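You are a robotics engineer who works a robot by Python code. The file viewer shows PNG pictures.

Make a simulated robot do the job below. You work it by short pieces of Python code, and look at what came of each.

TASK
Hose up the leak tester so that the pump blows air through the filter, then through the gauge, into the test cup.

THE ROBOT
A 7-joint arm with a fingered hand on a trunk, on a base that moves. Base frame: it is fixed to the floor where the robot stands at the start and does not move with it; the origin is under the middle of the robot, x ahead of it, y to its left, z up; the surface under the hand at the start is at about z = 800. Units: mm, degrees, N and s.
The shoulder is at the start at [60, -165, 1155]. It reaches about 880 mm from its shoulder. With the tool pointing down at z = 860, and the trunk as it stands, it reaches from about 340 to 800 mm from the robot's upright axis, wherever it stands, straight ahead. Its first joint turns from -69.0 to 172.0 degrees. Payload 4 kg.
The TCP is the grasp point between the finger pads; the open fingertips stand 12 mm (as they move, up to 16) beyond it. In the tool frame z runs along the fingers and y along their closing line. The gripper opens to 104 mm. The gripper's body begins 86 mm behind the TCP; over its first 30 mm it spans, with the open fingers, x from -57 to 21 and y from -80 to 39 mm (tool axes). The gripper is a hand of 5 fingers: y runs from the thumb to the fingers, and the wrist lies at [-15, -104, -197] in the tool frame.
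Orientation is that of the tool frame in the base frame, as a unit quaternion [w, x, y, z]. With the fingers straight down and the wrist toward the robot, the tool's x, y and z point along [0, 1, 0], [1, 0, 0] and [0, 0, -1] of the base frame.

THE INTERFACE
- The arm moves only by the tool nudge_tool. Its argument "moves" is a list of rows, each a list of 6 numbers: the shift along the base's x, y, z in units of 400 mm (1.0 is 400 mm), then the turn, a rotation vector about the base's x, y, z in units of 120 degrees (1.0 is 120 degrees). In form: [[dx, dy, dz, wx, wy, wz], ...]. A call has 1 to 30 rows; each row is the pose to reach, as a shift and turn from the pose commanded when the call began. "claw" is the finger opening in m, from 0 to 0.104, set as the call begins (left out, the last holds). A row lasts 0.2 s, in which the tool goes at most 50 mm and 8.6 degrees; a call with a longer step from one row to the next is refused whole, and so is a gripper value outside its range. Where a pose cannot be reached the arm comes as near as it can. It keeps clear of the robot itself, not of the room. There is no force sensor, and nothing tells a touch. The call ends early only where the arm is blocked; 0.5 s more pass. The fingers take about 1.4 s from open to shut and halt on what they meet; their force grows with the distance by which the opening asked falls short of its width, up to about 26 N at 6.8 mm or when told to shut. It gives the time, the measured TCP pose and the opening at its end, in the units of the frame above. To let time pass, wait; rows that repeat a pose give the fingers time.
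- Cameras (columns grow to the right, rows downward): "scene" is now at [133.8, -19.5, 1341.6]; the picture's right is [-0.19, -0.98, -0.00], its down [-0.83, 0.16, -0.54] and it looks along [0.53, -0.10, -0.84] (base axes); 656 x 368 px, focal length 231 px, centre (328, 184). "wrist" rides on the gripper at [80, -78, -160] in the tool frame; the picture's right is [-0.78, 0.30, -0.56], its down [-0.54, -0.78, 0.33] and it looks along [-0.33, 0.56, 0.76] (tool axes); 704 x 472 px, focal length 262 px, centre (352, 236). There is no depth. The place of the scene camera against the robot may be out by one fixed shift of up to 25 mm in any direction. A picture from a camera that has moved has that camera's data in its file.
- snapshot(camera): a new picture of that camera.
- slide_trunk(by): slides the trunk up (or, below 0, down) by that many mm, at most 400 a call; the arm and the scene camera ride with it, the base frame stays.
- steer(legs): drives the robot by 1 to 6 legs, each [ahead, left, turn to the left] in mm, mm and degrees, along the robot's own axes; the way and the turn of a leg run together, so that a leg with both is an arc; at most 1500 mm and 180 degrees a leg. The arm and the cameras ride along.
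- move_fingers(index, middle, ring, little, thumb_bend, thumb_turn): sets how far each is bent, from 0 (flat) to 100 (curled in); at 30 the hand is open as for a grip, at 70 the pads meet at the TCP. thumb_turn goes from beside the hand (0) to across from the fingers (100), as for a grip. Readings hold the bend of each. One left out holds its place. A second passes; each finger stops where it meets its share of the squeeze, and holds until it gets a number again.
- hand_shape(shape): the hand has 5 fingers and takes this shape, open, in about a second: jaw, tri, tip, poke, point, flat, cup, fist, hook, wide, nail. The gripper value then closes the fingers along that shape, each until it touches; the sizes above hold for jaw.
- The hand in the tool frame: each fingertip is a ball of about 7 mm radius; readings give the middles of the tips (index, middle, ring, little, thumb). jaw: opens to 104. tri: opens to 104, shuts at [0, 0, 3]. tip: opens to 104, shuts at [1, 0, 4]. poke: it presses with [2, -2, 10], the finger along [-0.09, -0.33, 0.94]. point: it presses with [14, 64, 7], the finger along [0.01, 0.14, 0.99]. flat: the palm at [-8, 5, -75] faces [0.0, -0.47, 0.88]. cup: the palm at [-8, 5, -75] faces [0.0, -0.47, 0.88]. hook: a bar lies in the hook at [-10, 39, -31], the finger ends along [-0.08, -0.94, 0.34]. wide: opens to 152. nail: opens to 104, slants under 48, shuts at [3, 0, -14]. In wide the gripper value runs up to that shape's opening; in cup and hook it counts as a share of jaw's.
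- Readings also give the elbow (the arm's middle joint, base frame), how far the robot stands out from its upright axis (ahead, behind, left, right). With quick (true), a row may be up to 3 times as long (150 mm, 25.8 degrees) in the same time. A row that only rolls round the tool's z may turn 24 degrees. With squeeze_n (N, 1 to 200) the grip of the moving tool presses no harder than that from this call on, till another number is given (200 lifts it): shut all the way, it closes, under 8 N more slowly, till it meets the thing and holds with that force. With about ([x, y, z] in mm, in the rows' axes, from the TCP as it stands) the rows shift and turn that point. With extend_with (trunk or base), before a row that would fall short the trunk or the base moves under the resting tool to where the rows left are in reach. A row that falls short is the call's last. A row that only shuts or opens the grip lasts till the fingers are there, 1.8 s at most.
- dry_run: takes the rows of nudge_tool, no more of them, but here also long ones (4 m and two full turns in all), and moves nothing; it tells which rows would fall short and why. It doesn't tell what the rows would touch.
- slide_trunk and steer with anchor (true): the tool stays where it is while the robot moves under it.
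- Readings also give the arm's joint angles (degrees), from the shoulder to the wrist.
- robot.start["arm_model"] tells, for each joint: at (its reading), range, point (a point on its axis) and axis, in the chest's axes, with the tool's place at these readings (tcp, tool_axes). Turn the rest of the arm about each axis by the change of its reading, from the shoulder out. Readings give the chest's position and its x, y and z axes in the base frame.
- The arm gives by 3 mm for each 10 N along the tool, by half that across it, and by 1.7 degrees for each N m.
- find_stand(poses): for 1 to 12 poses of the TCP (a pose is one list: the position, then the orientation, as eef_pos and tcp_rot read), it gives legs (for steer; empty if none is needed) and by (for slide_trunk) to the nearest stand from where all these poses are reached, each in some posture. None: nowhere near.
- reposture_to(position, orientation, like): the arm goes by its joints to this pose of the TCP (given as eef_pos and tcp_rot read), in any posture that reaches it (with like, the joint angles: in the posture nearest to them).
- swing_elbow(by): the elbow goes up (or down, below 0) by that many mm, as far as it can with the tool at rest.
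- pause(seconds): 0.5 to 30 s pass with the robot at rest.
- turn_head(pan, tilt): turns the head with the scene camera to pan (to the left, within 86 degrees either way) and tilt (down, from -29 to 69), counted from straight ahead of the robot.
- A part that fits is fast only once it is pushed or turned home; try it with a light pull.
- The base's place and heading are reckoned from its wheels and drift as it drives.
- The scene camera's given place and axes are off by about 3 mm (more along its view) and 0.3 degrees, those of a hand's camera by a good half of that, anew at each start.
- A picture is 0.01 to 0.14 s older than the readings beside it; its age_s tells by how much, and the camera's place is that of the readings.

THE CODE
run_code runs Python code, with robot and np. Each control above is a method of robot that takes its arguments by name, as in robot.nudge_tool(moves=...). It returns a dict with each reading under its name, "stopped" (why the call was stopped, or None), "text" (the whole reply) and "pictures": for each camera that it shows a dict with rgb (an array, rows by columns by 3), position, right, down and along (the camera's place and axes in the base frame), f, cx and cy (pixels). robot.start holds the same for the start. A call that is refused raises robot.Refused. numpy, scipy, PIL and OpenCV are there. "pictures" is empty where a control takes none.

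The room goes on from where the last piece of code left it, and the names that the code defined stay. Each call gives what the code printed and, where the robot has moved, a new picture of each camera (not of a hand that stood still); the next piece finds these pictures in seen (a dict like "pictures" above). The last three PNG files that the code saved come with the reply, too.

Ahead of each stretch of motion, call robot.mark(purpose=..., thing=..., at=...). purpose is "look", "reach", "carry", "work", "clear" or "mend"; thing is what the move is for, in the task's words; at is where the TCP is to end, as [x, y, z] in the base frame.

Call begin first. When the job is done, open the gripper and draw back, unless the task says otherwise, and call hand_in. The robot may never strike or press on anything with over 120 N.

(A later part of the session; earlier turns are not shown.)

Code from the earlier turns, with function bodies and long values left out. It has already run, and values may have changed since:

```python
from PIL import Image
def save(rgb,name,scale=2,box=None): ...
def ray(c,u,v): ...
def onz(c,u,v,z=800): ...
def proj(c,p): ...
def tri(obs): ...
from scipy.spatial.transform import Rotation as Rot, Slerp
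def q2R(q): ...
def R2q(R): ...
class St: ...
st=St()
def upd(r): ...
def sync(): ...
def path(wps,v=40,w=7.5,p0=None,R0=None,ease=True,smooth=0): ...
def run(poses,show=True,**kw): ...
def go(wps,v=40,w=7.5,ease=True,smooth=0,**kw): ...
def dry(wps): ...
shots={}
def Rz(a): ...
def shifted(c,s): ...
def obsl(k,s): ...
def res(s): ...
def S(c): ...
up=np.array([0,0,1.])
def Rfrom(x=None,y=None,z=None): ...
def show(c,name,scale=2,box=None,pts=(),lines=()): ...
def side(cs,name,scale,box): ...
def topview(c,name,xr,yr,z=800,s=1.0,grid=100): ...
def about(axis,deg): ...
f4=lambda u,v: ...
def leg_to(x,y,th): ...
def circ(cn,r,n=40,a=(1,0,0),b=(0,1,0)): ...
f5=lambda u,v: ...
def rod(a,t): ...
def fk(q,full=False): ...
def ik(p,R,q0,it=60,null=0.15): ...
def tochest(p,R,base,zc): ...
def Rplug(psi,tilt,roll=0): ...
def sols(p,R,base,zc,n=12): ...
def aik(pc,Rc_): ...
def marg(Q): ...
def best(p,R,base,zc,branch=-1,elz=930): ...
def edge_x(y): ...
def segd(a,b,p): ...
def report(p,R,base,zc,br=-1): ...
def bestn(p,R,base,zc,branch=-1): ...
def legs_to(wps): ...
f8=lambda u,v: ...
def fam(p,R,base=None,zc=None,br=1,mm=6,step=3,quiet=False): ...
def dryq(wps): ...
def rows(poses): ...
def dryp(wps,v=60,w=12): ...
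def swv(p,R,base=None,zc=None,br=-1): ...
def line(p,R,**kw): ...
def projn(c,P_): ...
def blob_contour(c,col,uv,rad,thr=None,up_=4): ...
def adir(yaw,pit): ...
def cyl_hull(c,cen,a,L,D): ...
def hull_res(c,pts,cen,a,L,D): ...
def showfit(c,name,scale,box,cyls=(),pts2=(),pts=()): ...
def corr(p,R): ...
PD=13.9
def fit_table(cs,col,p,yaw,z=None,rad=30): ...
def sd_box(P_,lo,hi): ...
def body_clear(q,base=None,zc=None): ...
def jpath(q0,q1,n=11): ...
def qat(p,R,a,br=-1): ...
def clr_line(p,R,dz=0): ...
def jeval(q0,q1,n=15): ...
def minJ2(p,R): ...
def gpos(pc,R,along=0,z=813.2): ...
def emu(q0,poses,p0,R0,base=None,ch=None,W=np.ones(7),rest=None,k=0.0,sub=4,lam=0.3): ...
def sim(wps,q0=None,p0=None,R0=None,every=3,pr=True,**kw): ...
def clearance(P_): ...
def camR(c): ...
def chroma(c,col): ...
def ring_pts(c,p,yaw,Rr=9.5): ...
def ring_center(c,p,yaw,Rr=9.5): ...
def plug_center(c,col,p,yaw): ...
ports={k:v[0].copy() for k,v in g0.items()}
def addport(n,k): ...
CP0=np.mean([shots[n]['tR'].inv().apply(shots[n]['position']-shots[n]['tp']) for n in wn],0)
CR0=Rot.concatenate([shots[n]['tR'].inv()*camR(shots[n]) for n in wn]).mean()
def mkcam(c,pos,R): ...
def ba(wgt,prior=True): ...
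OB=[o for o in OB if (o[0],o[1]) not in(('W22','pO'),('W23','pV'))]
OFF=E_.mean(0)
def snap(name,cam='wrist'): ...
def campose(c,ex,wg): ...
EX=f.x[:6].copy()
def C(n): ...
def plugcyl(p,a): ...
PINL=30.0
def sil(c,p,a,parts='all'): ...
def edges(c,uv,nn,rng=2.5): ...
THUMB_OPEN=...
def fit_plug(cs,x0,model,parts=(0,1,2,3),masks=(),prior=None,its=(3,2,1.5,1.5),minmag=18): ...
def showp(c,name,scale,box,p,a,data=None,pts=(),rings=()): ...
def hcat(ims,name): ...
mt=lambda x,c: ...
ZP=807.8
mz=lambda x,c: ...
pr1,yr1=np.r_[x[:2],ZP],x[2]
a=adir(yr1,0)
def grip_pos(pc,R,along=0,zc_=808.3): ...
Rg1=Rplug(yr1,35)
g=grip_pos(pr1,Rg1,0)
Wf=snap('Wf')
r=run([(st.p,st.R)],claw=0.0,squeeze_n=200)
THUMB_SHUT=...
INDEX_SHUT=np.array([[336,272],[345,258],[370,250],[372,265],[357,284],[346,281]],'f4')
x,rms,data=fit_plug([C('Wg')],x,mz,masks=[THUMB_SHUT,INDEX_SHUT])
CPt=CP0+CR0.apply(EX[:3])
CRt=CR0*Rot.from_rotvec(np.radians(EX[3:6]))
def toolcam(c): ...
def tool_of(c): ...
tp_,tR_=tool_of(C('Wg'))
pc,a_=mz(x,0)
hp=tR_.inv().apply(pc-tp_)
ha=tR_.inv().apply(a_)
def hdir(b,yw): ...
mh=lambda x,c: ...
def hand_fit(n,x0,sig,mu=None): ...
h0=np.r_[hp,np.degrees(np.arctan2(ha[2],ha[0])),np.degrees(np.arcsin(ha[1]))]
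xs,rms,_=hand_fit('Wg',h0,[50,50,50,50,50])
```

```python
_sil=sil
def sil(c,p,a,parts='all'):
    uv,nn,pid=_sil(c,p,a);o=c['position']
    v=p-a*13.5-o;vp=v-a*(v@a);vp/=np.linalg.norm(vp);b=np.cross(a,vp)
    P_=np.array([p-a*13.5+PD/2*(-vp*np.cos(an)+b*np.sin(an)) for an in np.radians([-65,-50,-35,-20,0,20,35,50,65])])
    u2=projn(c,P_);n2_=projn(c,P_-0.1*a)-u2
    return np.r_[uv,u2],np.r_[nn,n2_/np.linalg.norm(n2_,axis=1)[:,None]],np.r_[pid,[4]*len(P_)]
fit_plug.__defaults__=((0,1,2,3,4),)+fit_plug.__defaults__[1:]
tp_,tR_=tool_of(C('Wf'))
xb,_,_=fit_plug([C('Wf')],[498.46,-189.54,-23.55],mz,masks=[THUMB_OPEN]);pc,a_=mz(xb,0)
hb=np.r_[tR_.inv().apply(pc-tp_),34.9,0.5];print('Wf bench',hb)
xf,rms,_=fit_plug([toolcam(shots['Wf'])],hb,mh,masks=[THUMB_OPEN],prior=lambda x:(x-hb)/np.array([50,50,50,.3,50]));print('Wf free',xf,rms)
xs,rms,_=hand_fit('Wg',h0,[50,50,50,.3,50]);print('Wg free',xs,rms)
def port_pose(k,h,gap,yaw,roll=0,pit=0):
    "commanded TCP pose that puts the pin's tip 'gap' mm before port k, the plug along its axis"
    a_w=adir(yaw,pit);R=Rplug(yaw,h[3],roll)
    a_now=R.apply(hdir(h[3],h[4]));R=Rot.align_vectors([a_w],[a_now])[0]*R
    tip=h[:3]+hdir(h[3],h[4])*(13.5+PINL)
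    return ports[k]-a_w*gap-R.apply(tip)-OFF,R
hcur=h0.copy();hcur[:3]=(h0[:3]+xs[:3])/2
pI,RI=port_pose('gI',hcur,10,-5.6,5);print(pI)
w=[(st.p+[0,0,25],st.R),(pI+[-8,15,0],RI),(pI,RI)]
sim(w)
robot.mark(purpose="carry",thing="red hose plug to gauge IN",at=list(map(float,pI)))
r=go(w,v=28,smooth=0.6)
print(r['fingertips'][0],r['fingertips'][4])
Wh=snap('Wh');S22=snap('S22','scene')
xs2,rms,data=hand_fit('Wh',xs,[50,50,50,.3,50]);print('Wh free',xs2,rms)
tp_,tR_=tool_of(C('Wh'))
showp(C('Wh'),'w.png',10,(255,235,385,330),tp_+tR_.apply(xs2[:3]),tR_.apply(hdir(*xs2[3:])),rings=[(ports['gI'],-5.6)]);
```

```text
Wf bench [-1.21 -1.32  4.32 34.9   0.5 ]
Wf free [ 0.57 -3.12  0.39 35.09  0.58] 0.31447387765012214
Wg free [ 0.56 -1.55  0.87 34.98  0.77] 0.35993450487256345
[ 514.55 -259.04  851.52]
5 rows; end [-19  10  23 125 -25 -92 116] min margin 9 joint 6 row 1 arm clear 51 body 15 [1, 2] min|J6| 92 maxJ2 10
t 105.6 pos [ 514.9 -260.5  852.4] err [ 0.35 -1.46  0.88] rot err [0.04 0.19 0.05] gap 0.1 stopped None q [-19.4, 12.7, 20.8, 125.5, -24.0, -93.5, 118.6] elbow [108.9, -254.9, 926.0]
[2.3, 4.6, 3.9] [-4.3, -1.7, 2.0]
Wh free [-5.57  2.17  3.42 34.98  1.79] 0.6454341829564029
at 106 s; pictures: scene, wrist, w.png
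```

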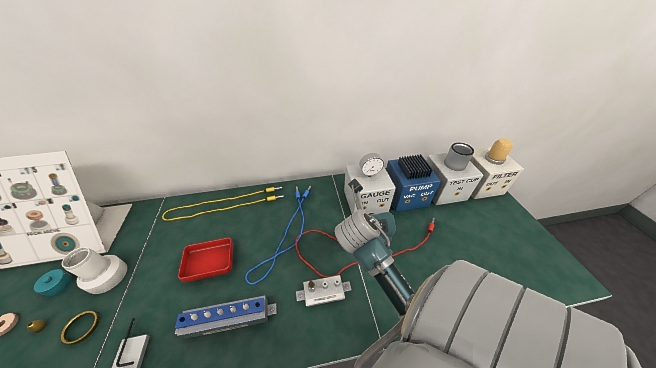

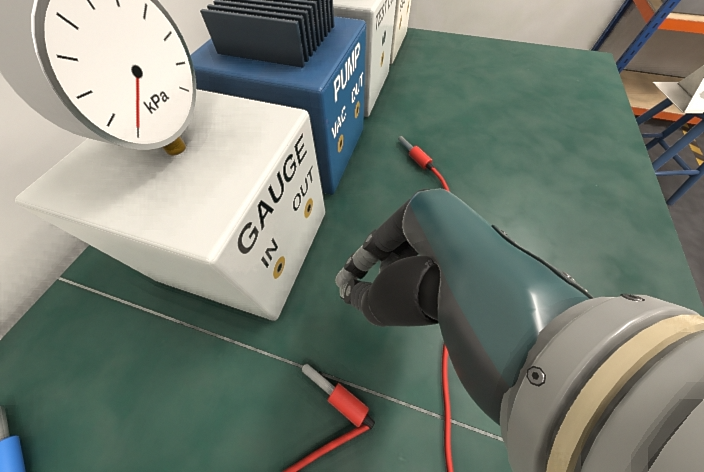

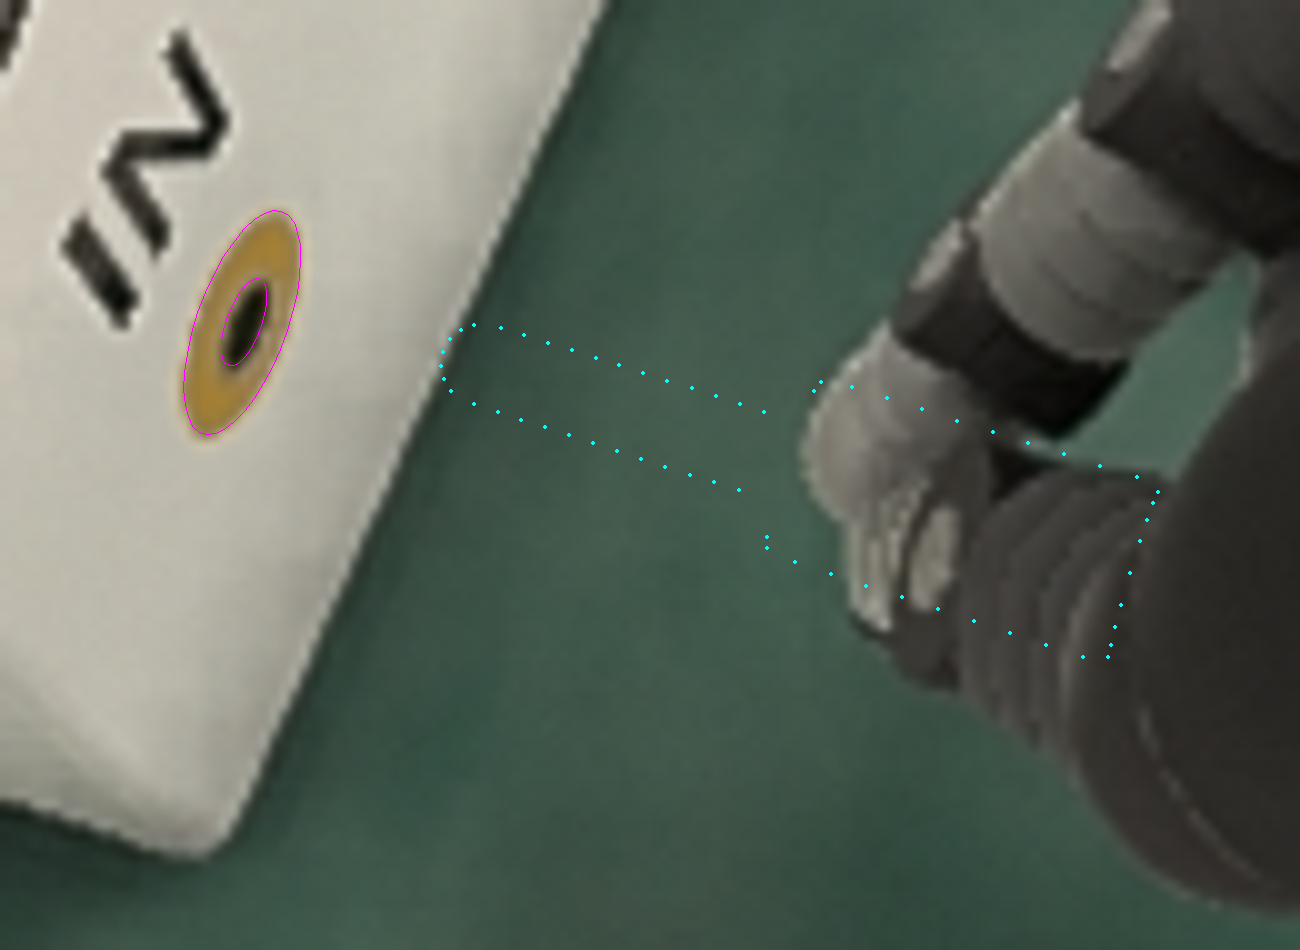

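```python
c=C('Wh')
for k in('gI','gO'):
    uv,b,s_=ring_center(c,ports[k],-5.6);OB.append(('Wh',k,uv));print(k,uv-proj(c,ports[k]))
p_=onz(c,348,404,ZP);t_=onz(c,304,366,ZP);yw=np.degrees(np.arctan2(*(t_-p_)[[1,0]]))
x,rms,data=fit_plug([c],[*p_[:2],yw],mz);print(x,rms)
pr1,yr1=np.r_[x[:2],ZP],x[2];a=adir(yr1,0);l=np.cross(up,a)
for uv,z in[((367,429),807),((340,441),805),((310,456),803)]:
    q=onz(c,*uv,z)-pr1;print('hose along',q@a,'left',q@l)
Rg1=Rplug(yr1,33)
g=grip_pos(pr1,Rg1,0,806.5);print(g)
robot.mark(purpose="mend",thing="red hose plug",at=list(map(float,g)))
w=[(g+[0,-12,42],Rg1),(g+5*a+[0,0,22],Rg1)]
poses=path(w,v=30)+[(g+4*a+[0,0,6],Rg1),(g+[0,0,0.5],Rg1),(g,Rg1)]
r=run(poses,claw=0.025)
print(r['fingertips'])
Wi=snap('Wi')
x,rms,data=fit_plug([C('Wi')],x,mz,masks=[THUMB_OPEN]);print(x,rms)
def ballz():
    t=np.array(st.r['fingertips']);return [round(float((st.mp+st.mR.apply(t[i]))[2]),1) for i in(0,4)]
print('ball z',ballz())
showp(C('Wi'),'w.png',10,(280,245,390,335),*mz(x,0),data[0]);
```

```text
gI [-0.15  0.26]
gO [-0.19  0.33]
[ 499.1  -185.62  -23.46] 0.3865168024423127
hose along -19.339271200184985 left 4.0132044100496
hose along -7.88164683570988 left 20.913581242048753
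hose along 4.025333170794695 left 39.99555510824584
[ 495.84 -185.2   809.27]
t 107.7 pos [ 497.4 -185.5  811.7] err [ 1.56 -0.3   2.43] rot err [-0.11 -0.22  0.08] gap 27.2 stopped None q [-6.6, 3.3, 6.7, 111.8, -46.4, -108.7, 132.8] elbow [138.7, -165.4, 902.2]
[[0.6, 18.5, 4.5], [-9.7, -4.3, -47.7], [-25.0, -6.4, -54.8], [-36.2, -8.5, -62.2], [1.6, -20.1, 3.6]]
[ 497.84 -184.69  -23.49] 0.43282345415362483
ball z [808.3, 809.6]
at 108 s; pictures: scene, wrist, w.png
```

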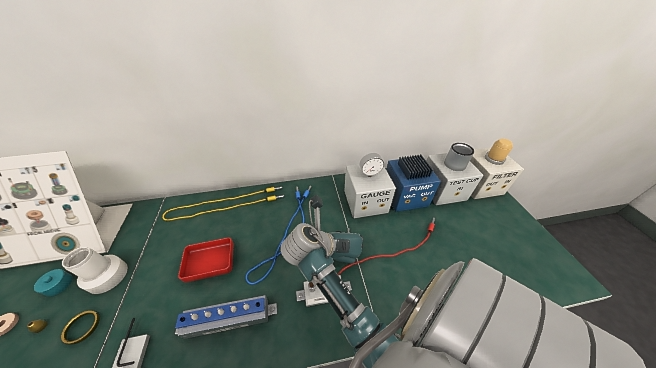

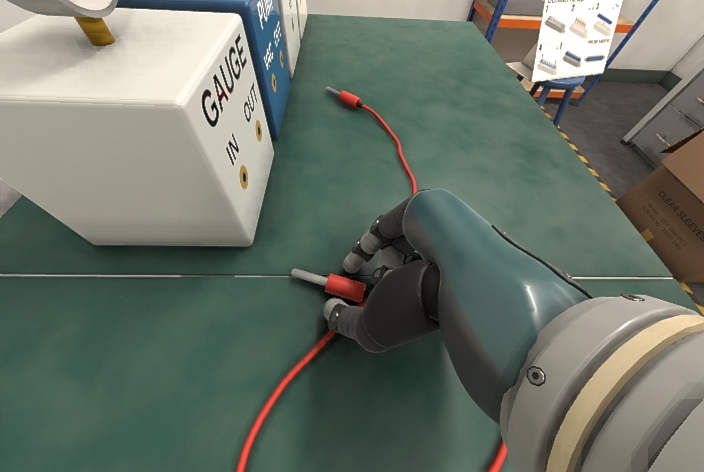

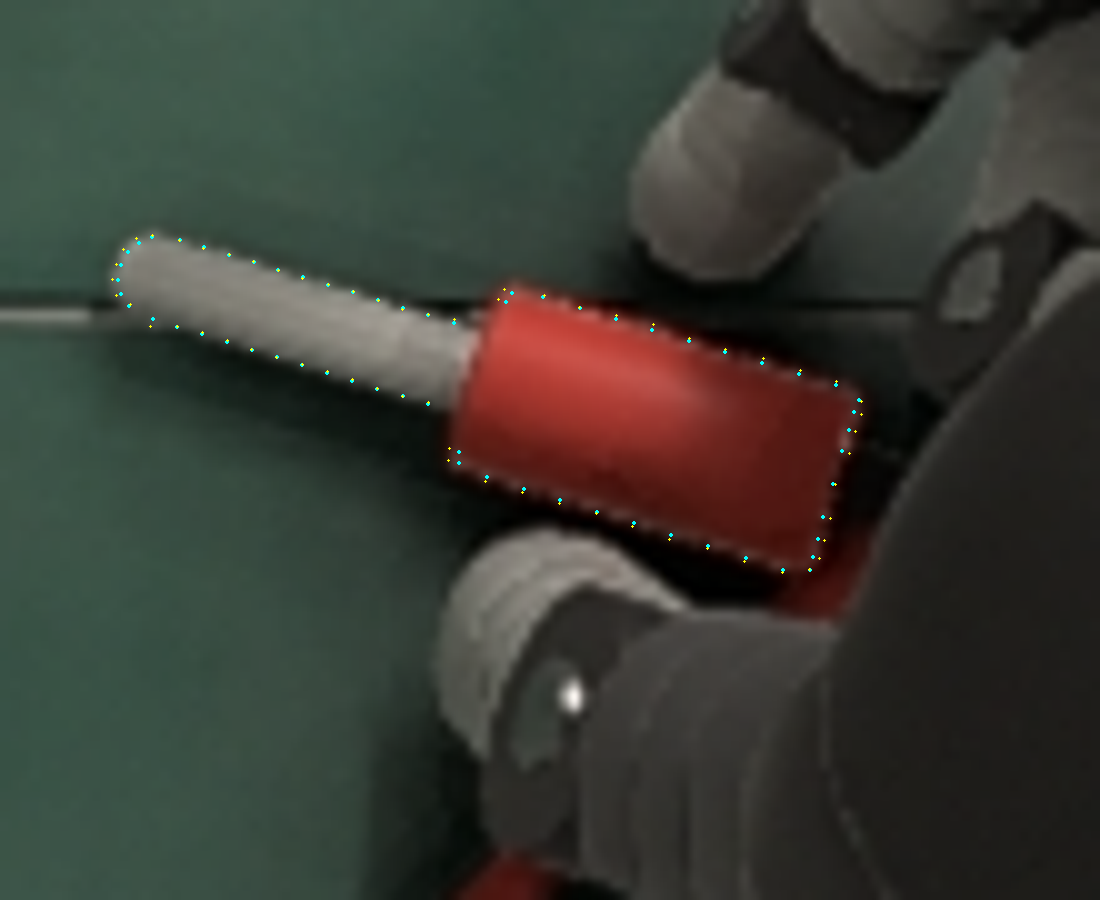

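```python
PL=28.0;HL=14.0;PD=14.0;PINL=30.0;PIND=6.3
def sil(c,p,a,parts='all'):
    o=c['position'];out=[]
    def side_pts(s0,s1,r,n,pid):
        for s in np.linspace(s0,s1,n):
            q=p+a*s;v=q-o;vp=v-a*(v@a);d=np.linalg.norm(vp);vp/=d;b=np.cross(a,vp)
            for sg in(1,-1):
                nn=sg*b*np.sqrt(1-(r/d)**2)-vp*r/d;out.append((q+r*nn,nn,pid))
    side_pts(HL+4,HL+PINL-PIND/2-0.5,PIND/2,12,0)
    q=p+a*(HL+PINL-PIND/2);v=q-o;v/=np.linalg.norm(v);b=np.cross(a,v);b/=np.linalg.norm(b);t=np.cross(v,b);t*=np.sign(t@a)
    for an in np.radians(np.linspace(-60,60,7)):
        nn=t*np.cos(an)+b*np.sin(an);out.append((q+PIND/2*nn,nn,1))
    side_pts(-12,12,PD/2,9,2)
    v=p+a*HL-o;vp=v-a*(v@a);vp/=np.linalg.norm(vp);b=np.cross(a,vp)
    for an in np.radians([-60,-45,-30,-15,0,15,30,45,60]):
        out.append((p+a*HL+PD/2*(-vp*np.cos(an)+b*np.sin(an)),a,3));out.append((p-a*HL+PD/2*(-vp*np.cos(an)+b*np.sin(an)),-a,4))
    P_=np.array([x[0] for x in out]);N=np.array([x[1] for x in out]);uv=projn(c,P_);n2_=projn(c,P_+0.1*N)-uv
    return uv,n2_/np.linalg.norm(n2_,axis=1)[:,None],np.array([x[2] for x in out])
def inhand_table(n,x0,masks):
    c=C(n);x,rms,data=fit_plug([c],x0,mz,masks=masks);tp_,tR_=tool_of(c);pc,a_=mz(x,0)
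    hp=tR_.inv().apply(pc-tp_);ha=tR_.inv().apply(a_)
    h=np.r_[hp,np.degrees(np.arctan2(ha[2],ha[0])),np.degrees(np.arcsin(ha[1]))]
    hf,rms2,_=fit_plug([toolcam(shots[n])],h,mh,masks=masks,prior=lambda x:(x-h)/np.array([50,50,50,.3,50]))
    print(n,'bench',x,round(rms,2),'| in hand',h,'| by size',hf,round(rms2,2));return x,h,hf
SHUT=[THUMB_SHUT,INDEX_SHUT]
inhand_table('Wf',[498.4,-189.5,-23.5],[THUMB_OPEN]);inhand_table('Wg',[498,-191,-23.5],SHUT)
x,hb,hfb=inhand_table('Wi',x,[THUMB_OPEN])
r=run([(st.p,st.R)],claw=0.0,squeeze_n=15);print(r['fingertips'][0],r['fingertips'][4],ballz())
Wj=snap('Wj');x,h0,hf0=inhand_table('Wj',x,SHUT)
r=run([(st.p+[0,0,4],st.R),(st.p+[0,0,10],st.R)]);print(r['fingertips'][0],r['fingertips'][4],ballz())
Wk=snap('Wk')
side([Wi,Wj,Wk],'w.png',5,(280,245,390,335))
```

```text
Wf bench [ 497.85 -189.29  -23.52] 0.25 | in hand [-1.12 -1.34  4.38 34.93  0.48] | by size [-0.46 -2.05  2.82 35.28  0.66] 0.21
Wg bench [ 497.28 -190.9   -23.61] 0.25 | in hand [-1.01  0.27  4.75 34.9   0.58] | by size [-0.49 -0.36  3.45 35.09  0.77] 0.2
Wi bench [ 497.89 -184.71  -23.49] 0.23 | in hand [-1.   -1.37  2.46 33.12  0.06] | by size [-0.91 -1.46  2.26 33.39  0.17] 0.22
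t 108.4 pos [ 497.6 -184.4  809.7] err [1.76 0.8  0.43] rot err [-0.05  0.03  0.09] gap 19.2 stopped None q [-6.6, 3.2, 6.7, 111.7, -46.2, -108.6, 132.8] elbow [138.7, -165.4, 902.2]
[0.8, 11.1, 1.9] [1.6, -11.3, 0.9] [808.6, 809.8]
Wj bench [ 498.64 -185.46  -24.02] 0.35 | in hand [-0.43  0.1   2.98 33.02  0.58] | by size [-0.08 -0.32  2.1  33.09  0.64] 0.33
t 109.3 pos [ 496.3 -187.   818.1] err [ 0.46 -1.8  -1.17] rot err [-0.01  0.24  0.08] gap 14.7 stopped None q [-6.4, 4.1, 6.3, 113.3, -45.8, -110.5, 131.9] elbow [143.3, -169.0, 903.5]
[0.1, 8.2, 1.6] [0.4, -8.2, 0.8] [816.8, 817.6]
at 109 s; pictures: scene, wrist, w.png
```

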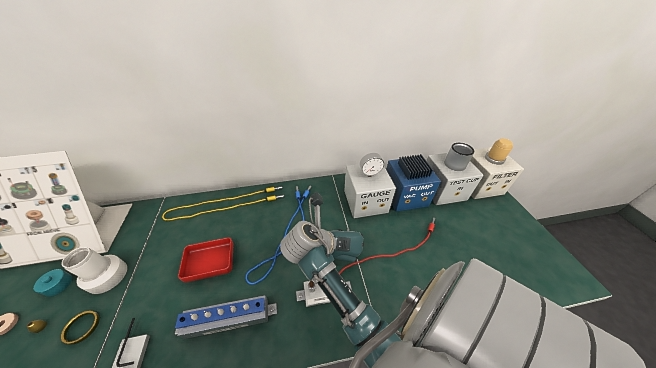

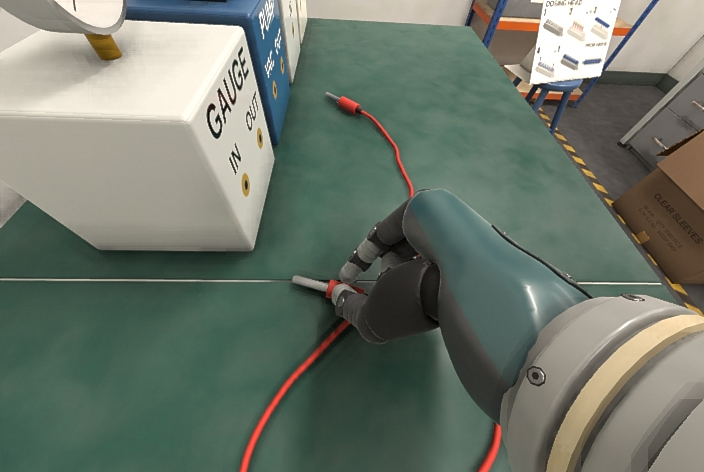

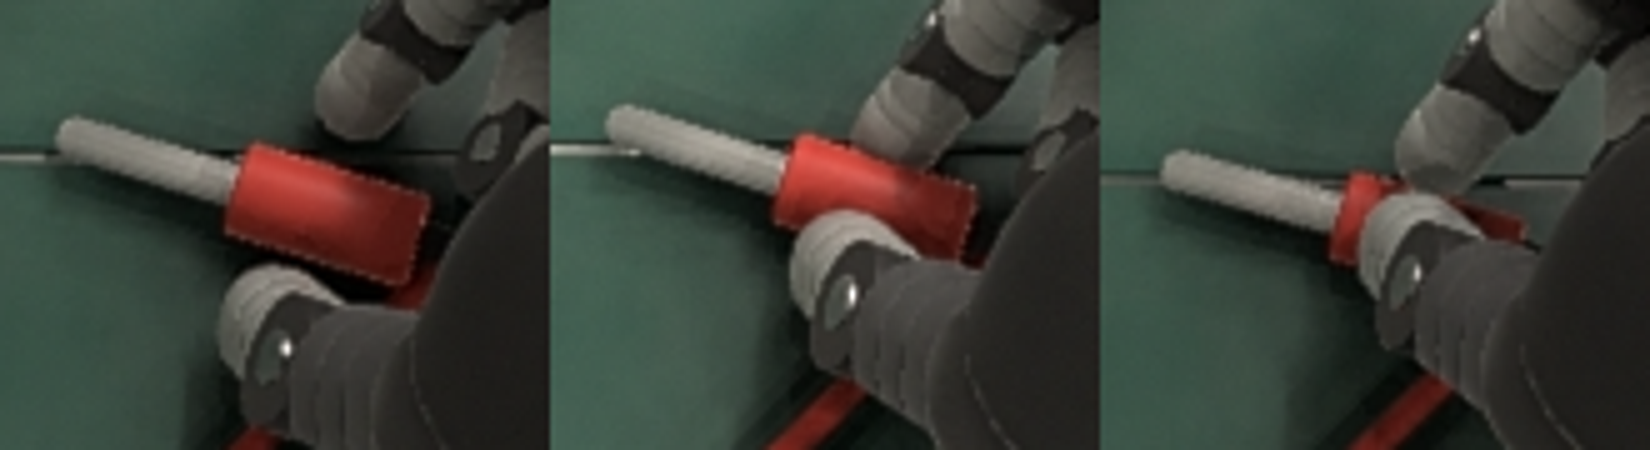

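```python
print(st.r['text'])
ims=[]
for n in('Wc','We','Wg','Wj','Wk'):
    im=Image.fromarray(np.asarray(shots[n]['rgb']).astype('uint8')).crop((310,215,420,350)).point(lambda v:int(255*(v/255)**0.7));ims.append(im.resize((440,540),Image.BICUBIC))
hcat(ims[:2],'w.png');hcat(ims[2:],'w2.png')
```

```text
t: 109.3
eef_pos: [496.3, -187.0, 818.1]
tcp_rot: [0.058, 0.939, -0.194, 0.276]
finger_gap: 14.7
shape: tip
bend: [71.0, 100.0, 100.0, 100.0, 66.0, 100.0]
fingertips: [[0.1, 8.2, 1.6], [-7.2, -3.2, -57.5], [-24.9, -6.1, -65.0], [-37.3, -5.9, -69.6], [0.4, -8.2, 0.8]]
joint angles: [-6.4, 4.1, 6.3, 113.3, -45.8, -110.5, 131.9]
elbow: [143.3, -169.0, 903.5]
joints allow a turn about the tool's z of: [60.0, -300.0]
trunk travel left (down, up): [-736.0, 174.0]
robot x, y, heading: [11.4, -21.4, 29.4]
stands out: [406.0, 240.0, 240.0, 397.0]
chest position: [14.3, -25.2, 1240.4]
chest axes: [[0.874, 0.4858, -0.0009], [-0.4858, 0.874, 0.0021], [0.0018, -0.0014, 1.0]]
head pan, tilt: [-45.0, 45.1]
at 109 s; pictures: w.png, w2.png
```

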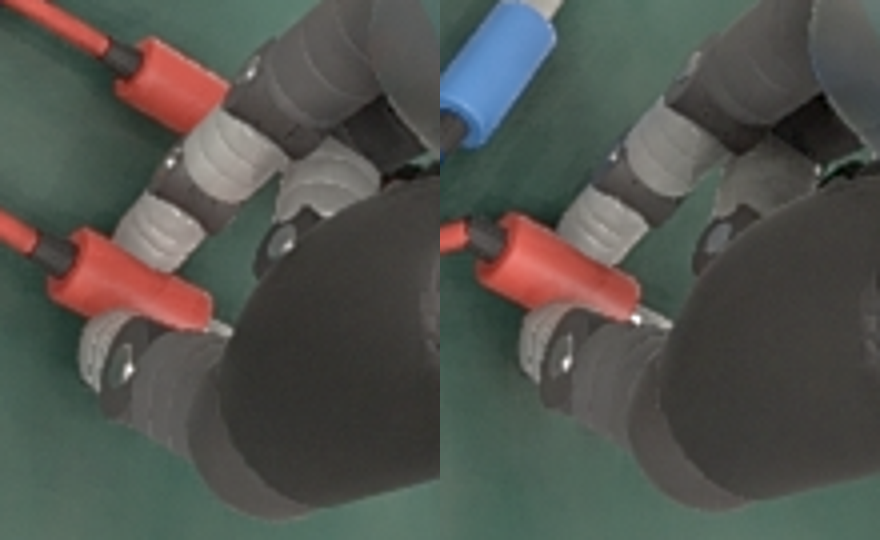

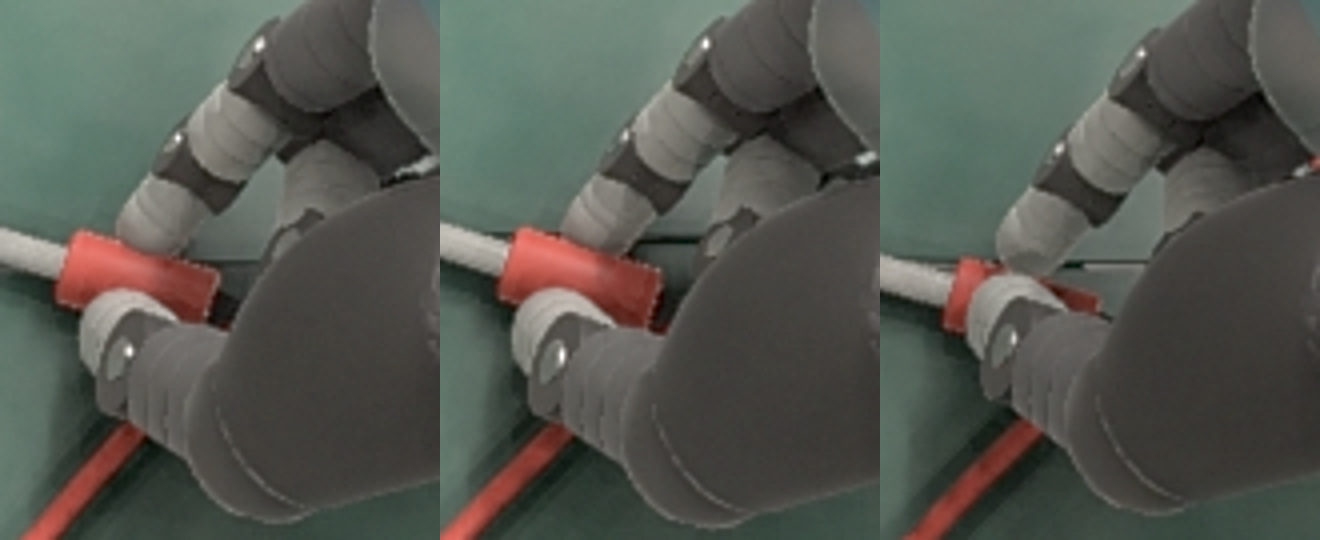

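```python
for n in('Wb','Wc','Wd','We','W18'):
    c=toolcam(shots[n]);t=shots[n]['tips'];mid=(t[0]+t[4])/2
    mk=[np.array([[327,305],[330,297],[338,291],[348,292],[357,296],[366,296],[374,283],[395,265],[440,255],[440,360],[350,360],[332,322]],'f4'),INDEX_SHUT] if n!='Wb' else [THUMB_OPEN]
    x0=np.array([1,-2,2,180,0.])
    best_=None
    for dx in(-2,1,4):
      for dy in(-3,0):
        xx,rms,data=fit_plug([c],x0+[dx,dy,0,0,0],mh,parts=(2,3,4),masks=mk,prior=lambda x:(x-x0)/np.array([50,50,50,2,50]))
        if best_ is None or rms<best_[1]: best_=(xx,rms,data)
    xx,rms,data=best_
    v=xx[:3]-CPt;ymid=CPt+v*(mid[1]-CPt[1])/v[1]
    print(n,'tips mid',mid,'by size',xx,round(rms,2),'on the mid plane',ymid)
```

```text
Wb tips mid [ 0.15 -2.45  4.2 ] by size [  1.29  -0.54   4.22 181.82  -0.58] 0.36 on the mid plane [ 3.28 -2.45  0.14]
Wc tips mid [-0.45 -2.85  3.  ] by size [  2.02  -3.41   2.21 181.85   1.65] 0.37 on the mid plane [ 1.42 -2.85  3.45]
Wd tips mid [ 0.1  -2.45  3.2 ] by size [  3.64  -3.8    1.01 180.6   -0.24] 0.4 on the mid plane [ 2.21 -2.45  3.97]
We tips mid [ 0.4  -1.05  3.25] by size [-10.66  -7.15   3.07 180.1  -34.18] 0.12 on the mid plane [-18.64  -1.05  17.25]
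W18 tips mid [ 1.55 -1.55  3.55] by size [ -2.83 -19.32  -2.94 179.65 -36.34] 0.33 on the mid plane [-28.54  -1.55  45.16]
at 109 s; pictures: none, as the robot has not moved
```

```python
for n,h_ in(('Wf',[-1.12,-1.34,4.38,34.93,0.48]),('Wg',[-1.01,0.27,4.75,34.9,0.58]),('Wi',[-1,-1.37,2.46,33.12,0.06]),('Wj',[-0.43,0.1,2.98,33.02,0.58])):
    xx,rms,_=fit_plug([toolcam(shots[n])],h_,mh,masks=[THUMB_OPEN] if n in('Wf','Wi') else SHUT)
    print(n,'all free',xx,round(rms,2),'tip diff',xx[:3]+44*hdir(*xx[3:])-np.array(h_[:3])-44*hdir(*h_[3:]))
x,rms,data=fit_plug([C('Wk')],x,mz,parts=(0,1,3),masks=[THUMB_SHUT+np.array([3,-5],'f4')]);print(x,rms)
pr1,yr1=np.r_[x[:2],ZP],x[2];a=adir(yr1,0)
R0u=Rplug(yr1,0)
g=grip_pos(pr1,R0u,0,808.1);print(g)
w=[(st.p+[0,0,4],st.R),(g+3*a+[0,0,14],R0u)]
sim(w+[(g,R0u)])
poses=path(w,w=8)+[(g+2*a+[0,0,4],R0u),(g,R0u)]
r=run(poses,claw=0.025);print(r['fingertips'][0],r['fingertips'][4],ballz())
Wl=snap('Wl');x,hb,hfb=inhand_table('Wl',x,[THUMB_OPEN])
save(Wl['rgb'],'w.png',8,(280,225,400,335))
```

```text
Wf all free [ 0.19 -2.71  1.28 36.72  1.21] 0.21 tip diff [ 0.51 -0.81 -1.99]
Wg all free [ 0.15 -1.03  1.96 36.37  1.28] 0.19 tip diff [ 0.49 -0.76 -1.88]
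Wi all free [-0.39 -2.01  1.01 34.7   0.69] 0.21 tip diff [-0.07 -0.15 -0.44]
Wj all free [ 0.18 -0.59  1.46 33.67  0.85] 0.35 tip diff [ 0.33 -0.48 -1.1 ]
[ 497.39 -185.13  -21.7 ] 0.17252677095228963
[ 495.86 -185.47  811.6 ]
6 rows; end [  13   -6   29  102  -52 -115   92] min margin 0 joint 6 row 2 arm clear 47 body -1 [1, 2] min|J6| 113 maxJ2 5
t 112.0 pos [ 497.7 -186.6  812.3] err [ 1.84 -1.13  0.7 ] rot err [-0.09  0.13 -0.08] gap 25.7 stopped None q [14.5, -8.7, 32.1, 102.8, -55.8, -115.0, 89.5] elbow [211.4, -50.5, 918.6]
[0.6, 19.2, 4.1] [-0.1, -20.0, 4.0] [808.2, 808.3]
Wl bench [ 498.44 -183.88  -22.02] 0.61 | in hand [ 0.63 -2.45  4.03 -0.02  0.25] | by size [-1.08 -0.75  7.97 -0.24  0.3 ] 0.42
at 112 s; pictures: scene, wrist, w.png
```

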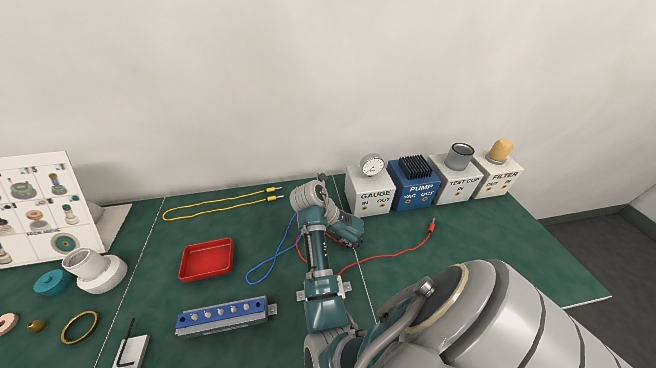

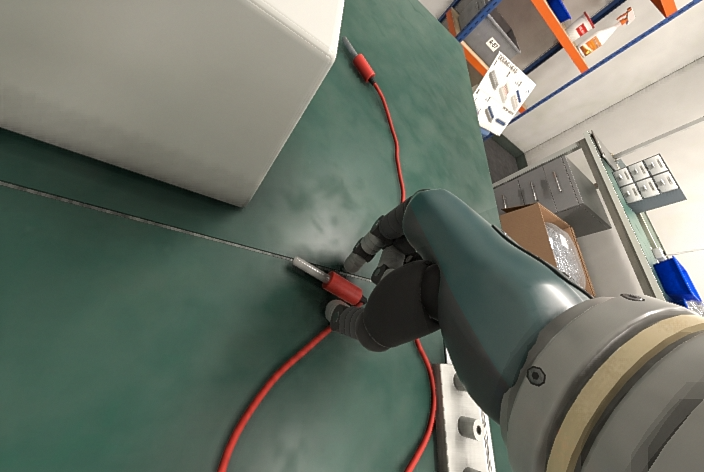

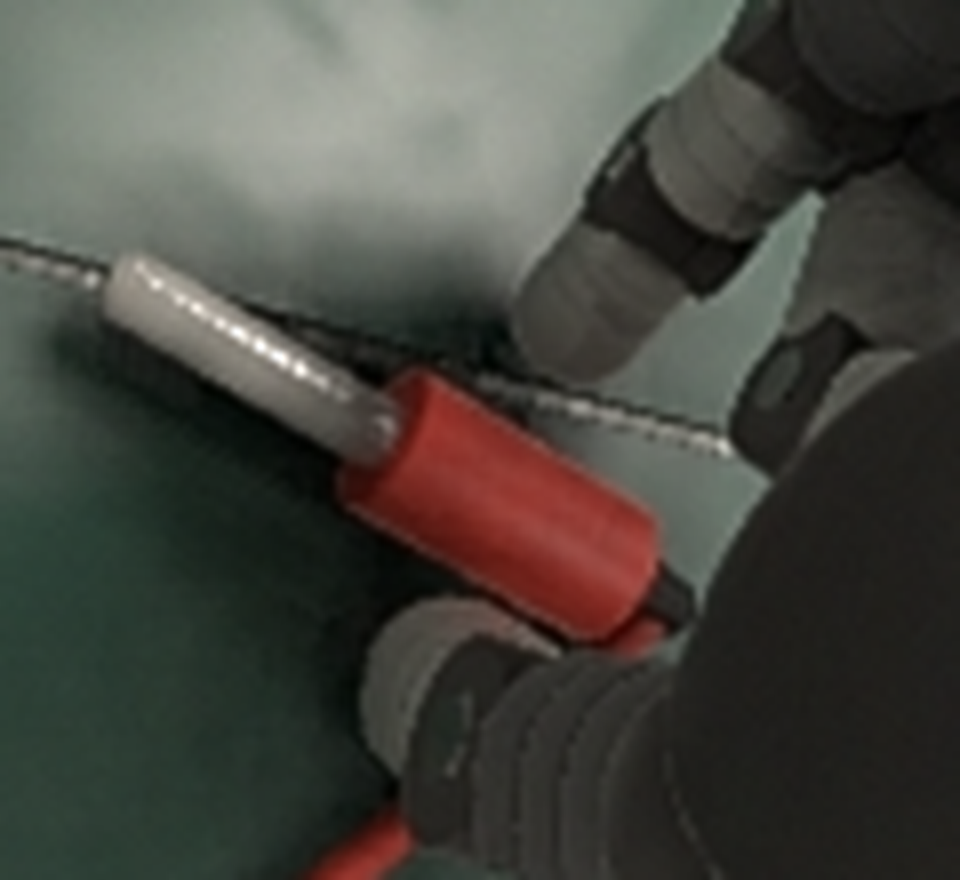

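```python
r=run([(st.p,st.R)],claw=0.0,squeeze_n=20);print(r['fingertips'][0],r['fingertips'][4],r['bend'],ballz())
Wm=snap('Wm')
r=run([(st.p+[0,0,3],st.R)]);print(r['fingertips'][0],r['fingertips'][4],r['bend'],ballz())
Wn=snap('Wn')
side([Wl,Wm,Wn],'w.png',5,(280,235,390,335))
```

```text
t 112.7 pos [ 496.9 -184.7  813.2] err [1.04 0.77 1.6 ] rot err [ 0.11 -0.02 -0.08] gap 13.0 stopped None q [14.6, -8.7, 32.1, 102.9, -55.7, -115.1, 89.4] elbow [216.1, -54.3, 919.5]
[0.9, 13.3, 3.9] [0.2, -15.7, 4.0] [65.0, 93.0, 95.0, 96.0, 65.0, 100.0] [809.3, 809.2]
t 113.5 pos [ 497.9 -186.7  813.9] err [ 2.04 -1.23 -0.7 ] rot err [ 0.13  0.09 -0.2 ] gap 8.3 stopped None q [14.5, -8.7, 32.1, 103.3, -55.9, -115.4, 89.1] elbow [213.6, -51.3, 922.0]
[1.2, 10.9, 4.4] [0.7, -11.3, 3.5] [67.0, 95.0, 97.0, 99.0, 67.0, 100.0] [809.5, 810.4]
at 113 s; pictures: scene, wrist, w.png
```

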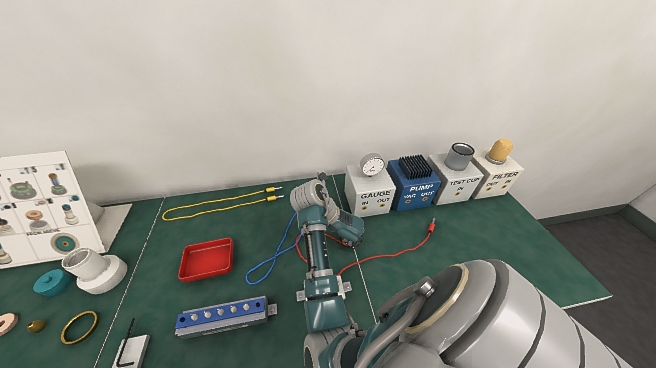

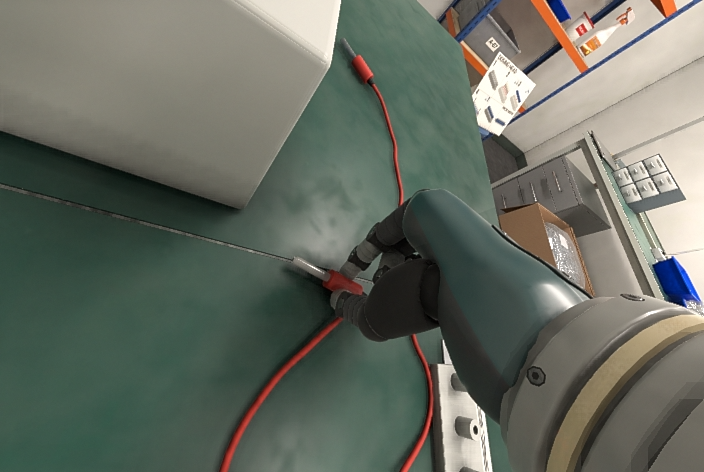

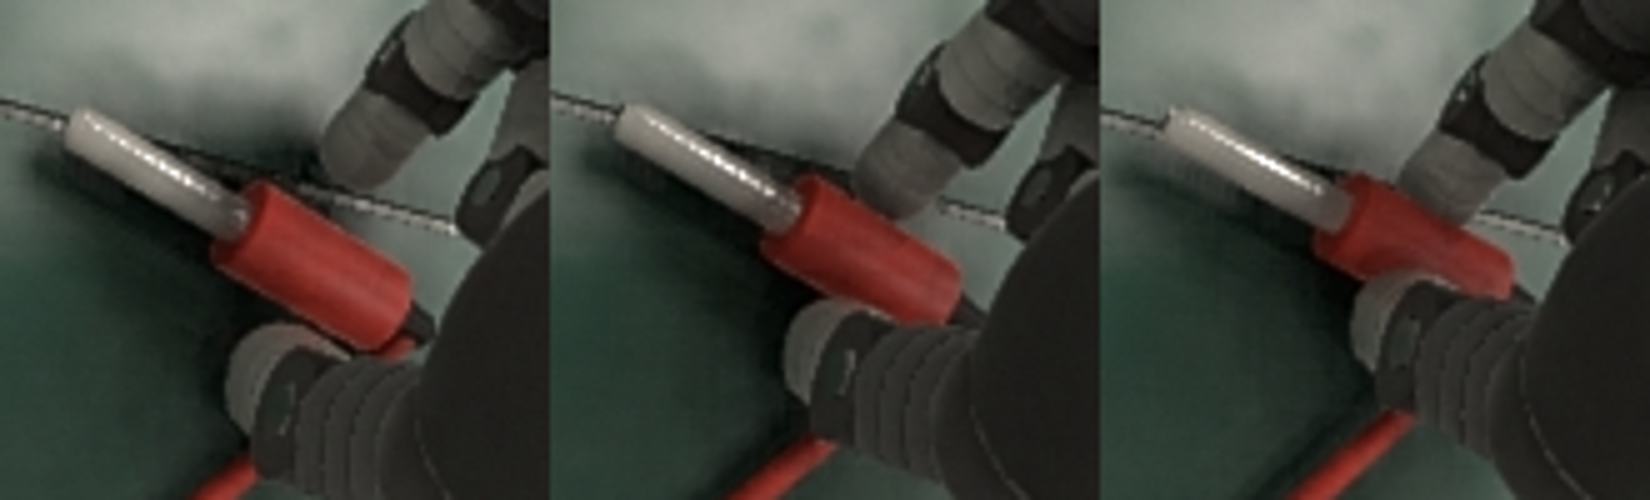

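```python
bc=np.array([0.9,-0.2,3.9])
def pivot_poses(angs,dzs):
    c0=st.p+st.R.apply(bc);out=[]
    for an,dz in zip(angs,dzs):
        R=st.R*Rot.from_euler('y',an,degrees=True);out.append((c0+[0,0,dz]-R.apply(bc),R))
    return out
robot.mark(purpose="work",thing="red hose plug",at=list(map(float,st.p)))
r=run(pivot_poses([4,10,17,24,30,34,36],[0,-0.3,-0.6,-0.8,-1,-1,-1]));print(r['fingertips'][0],r['fingertips'][4],r['bend'],ballz())
Wo=snap('Wo')
side([Wn,Wo],'w.png',7,(280,235,390,335))
```

```text
t 115.2 pos [ 493.3 -185.7  814.6] err [-0.59 -1.01  2.27] rot err [ 0.14  0.28 -0.2 ] gap 7.7 stopped None q [-8.1, -1.5, 9.0, 113.3, -51.4, -102.8, 131.0] elbow [117.2, -149.2, 903.1]
[2.4, 10.9, 3.5] [0.7, -11.3, 3.5] [67.0, 100.0, 100.0, 100.0, 67.0, 100.0] [813.2, 812.2]
at 115 s; pictures: scene, wrist, w.png
```

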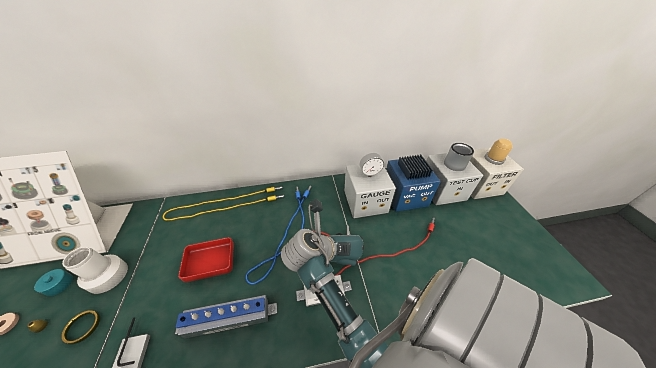

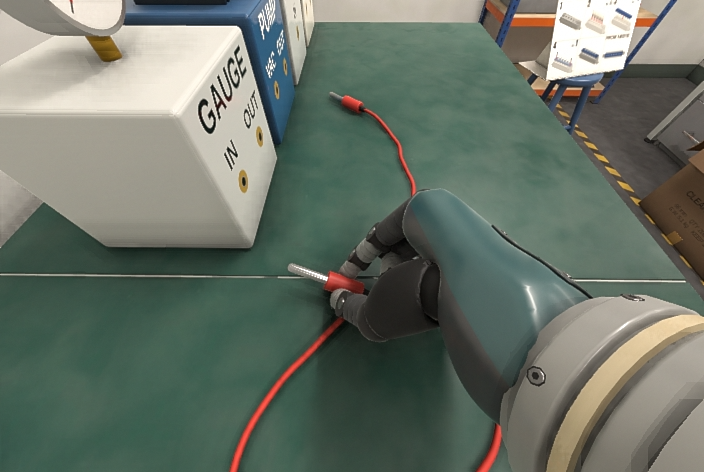

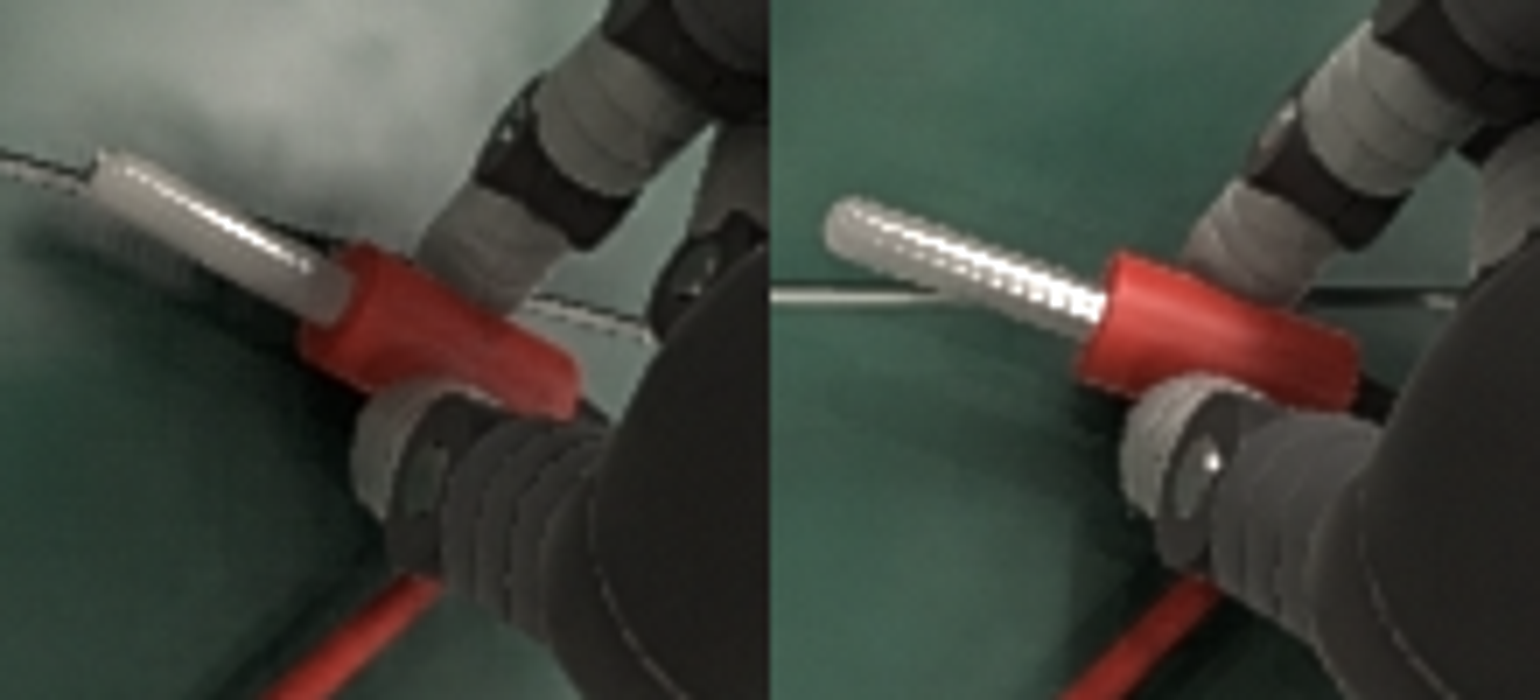

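```python
TH2=np.array([[327,305],[329,296],[337,288],[347,288],[355,294],[366,294],[374,283],[395,265],[440,255],[440,360],[350,360],[332,322]],'f4')
SHUT=[TH2,INDEX_SHUT]
def hand_free(n,x0,pr=True):
    xx,rms,data=fit_plug([toolcam(shots[n])],x0,mh,masks=SHUT)
    t=shots[n]['tips']
    if pr: print(n,'free',xx,round(rms,2),'tips mid',(t[0]+t[4])/2,'tip px',proj(toolcam(shots[n]),xx[:3]+44*hdir(*xx[3:])))
    return xx,data
for b0 in(15,25):
    xx,data=hand_free('Wo',[0,0,3,b0,0])
tp_,tR_=tool_of(C('Wo'));pw=tp_+tR_.apply(xx[:3]);aw=tR_.apply(hdir(*xx[3:]));print('world',pw,'pitch',np.degrees(np.arcsin(aw[2])),'rear edge z',pw[2]-14*aw[2]-7*np.sqrt(1-aw[2]**2))
showp(toolcam(shots['Wo']),'w.png',11,(280,245,390,325),*mh(xx,0),data[0]);
```

```text
Wo free [-3.99  3.29 11.09 30.82  3.9 ] 1.13 tips mid [ 1.55 -0.2   3.5 ] tip px [294.49 266.64]
Wo free [-0.16  0.37  5.74 17.55 -3.8 ] 0.53 tips mid [ 1.55 -0.2   3.5 ] tip px [287.99 266.6 ]
world [ 496.59 -186.05  809.29] pitch 18.212412660830893 rear edge z 798.2650252286784
at 115 s; pictures: w.png
```

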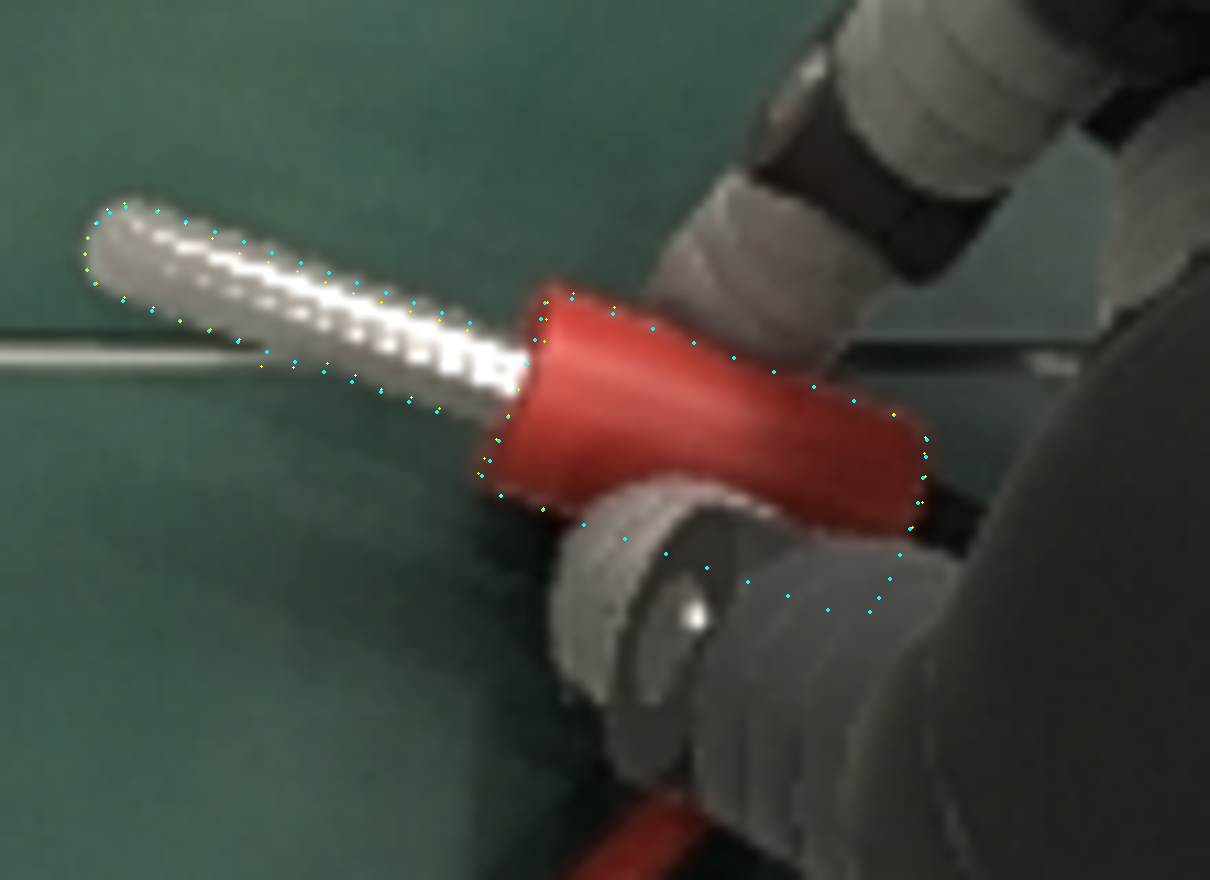

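```python
r=run([(st.p-[0,0,1.8],st.R),(st.p-[0,0,3.5],st.R)]);print(r['fingertips'][0],r['fingertips'][4],r['bend'],ballz())
Wp=snap('Wp')
xx,data=hand_free('Wp',[0,0,4,30,-3])
tp_,tR_=tool_of(C('Wp'));pw=tp_+tR_.apply(xx[:3]);aw=tR_.apply(hdir(*xx[3:]));print('world',pw,'pitch',np.degrees(np.arcsin(aw[2])),'rear edge z',pw[2]-14*aw[2]-7*np.sqrt(1-aw[2]**2))
x,h0,hf0=inhand_table('Wp',[497,-185,-20],SHUT)
showp(toolcam(shots['Wp']),'w.png',11,(280,245,390,325),*mh(xx,0),data[0]);
```

```text
t 115.9 pos [ 495.5 -184.6  811.3] err [1.61 0.09 2.47] rot err [ 0.32 -0.12 -0.24] gap 7.9 stopped None q [-8.2, -1.5, 9.1, 112.9, -51.3, -102.1, 131.5] elbow [120.1, -147.2, 897.1]
[2.4, 10.9, 3.5] [1.2, -10.8, 3.5] [67.0, 100.0, 100.0, 100.0, 67.0, 100.0] [809.8, 809.2]
Wp free [ 0.67  0.63  5.1  29.11 -3.69] 0.25 tips mid [1.8  0.05 3.5 ] tip px [287.56 270.32]
world [ 497.81 -186.78  806.87] pitch 6.8623409286807275 rear edge z 798.2475094381008
Wp bench [ 497.36 -186.44  -20.62] 0.65 | in hand [ 0.78  0.49  4.02 35.99 -1.21] | by size [ 1.91 -0.58  1.9  32.7  -2.55] 0.58
at 116 s; pictures: scene, wrist, w.png
```

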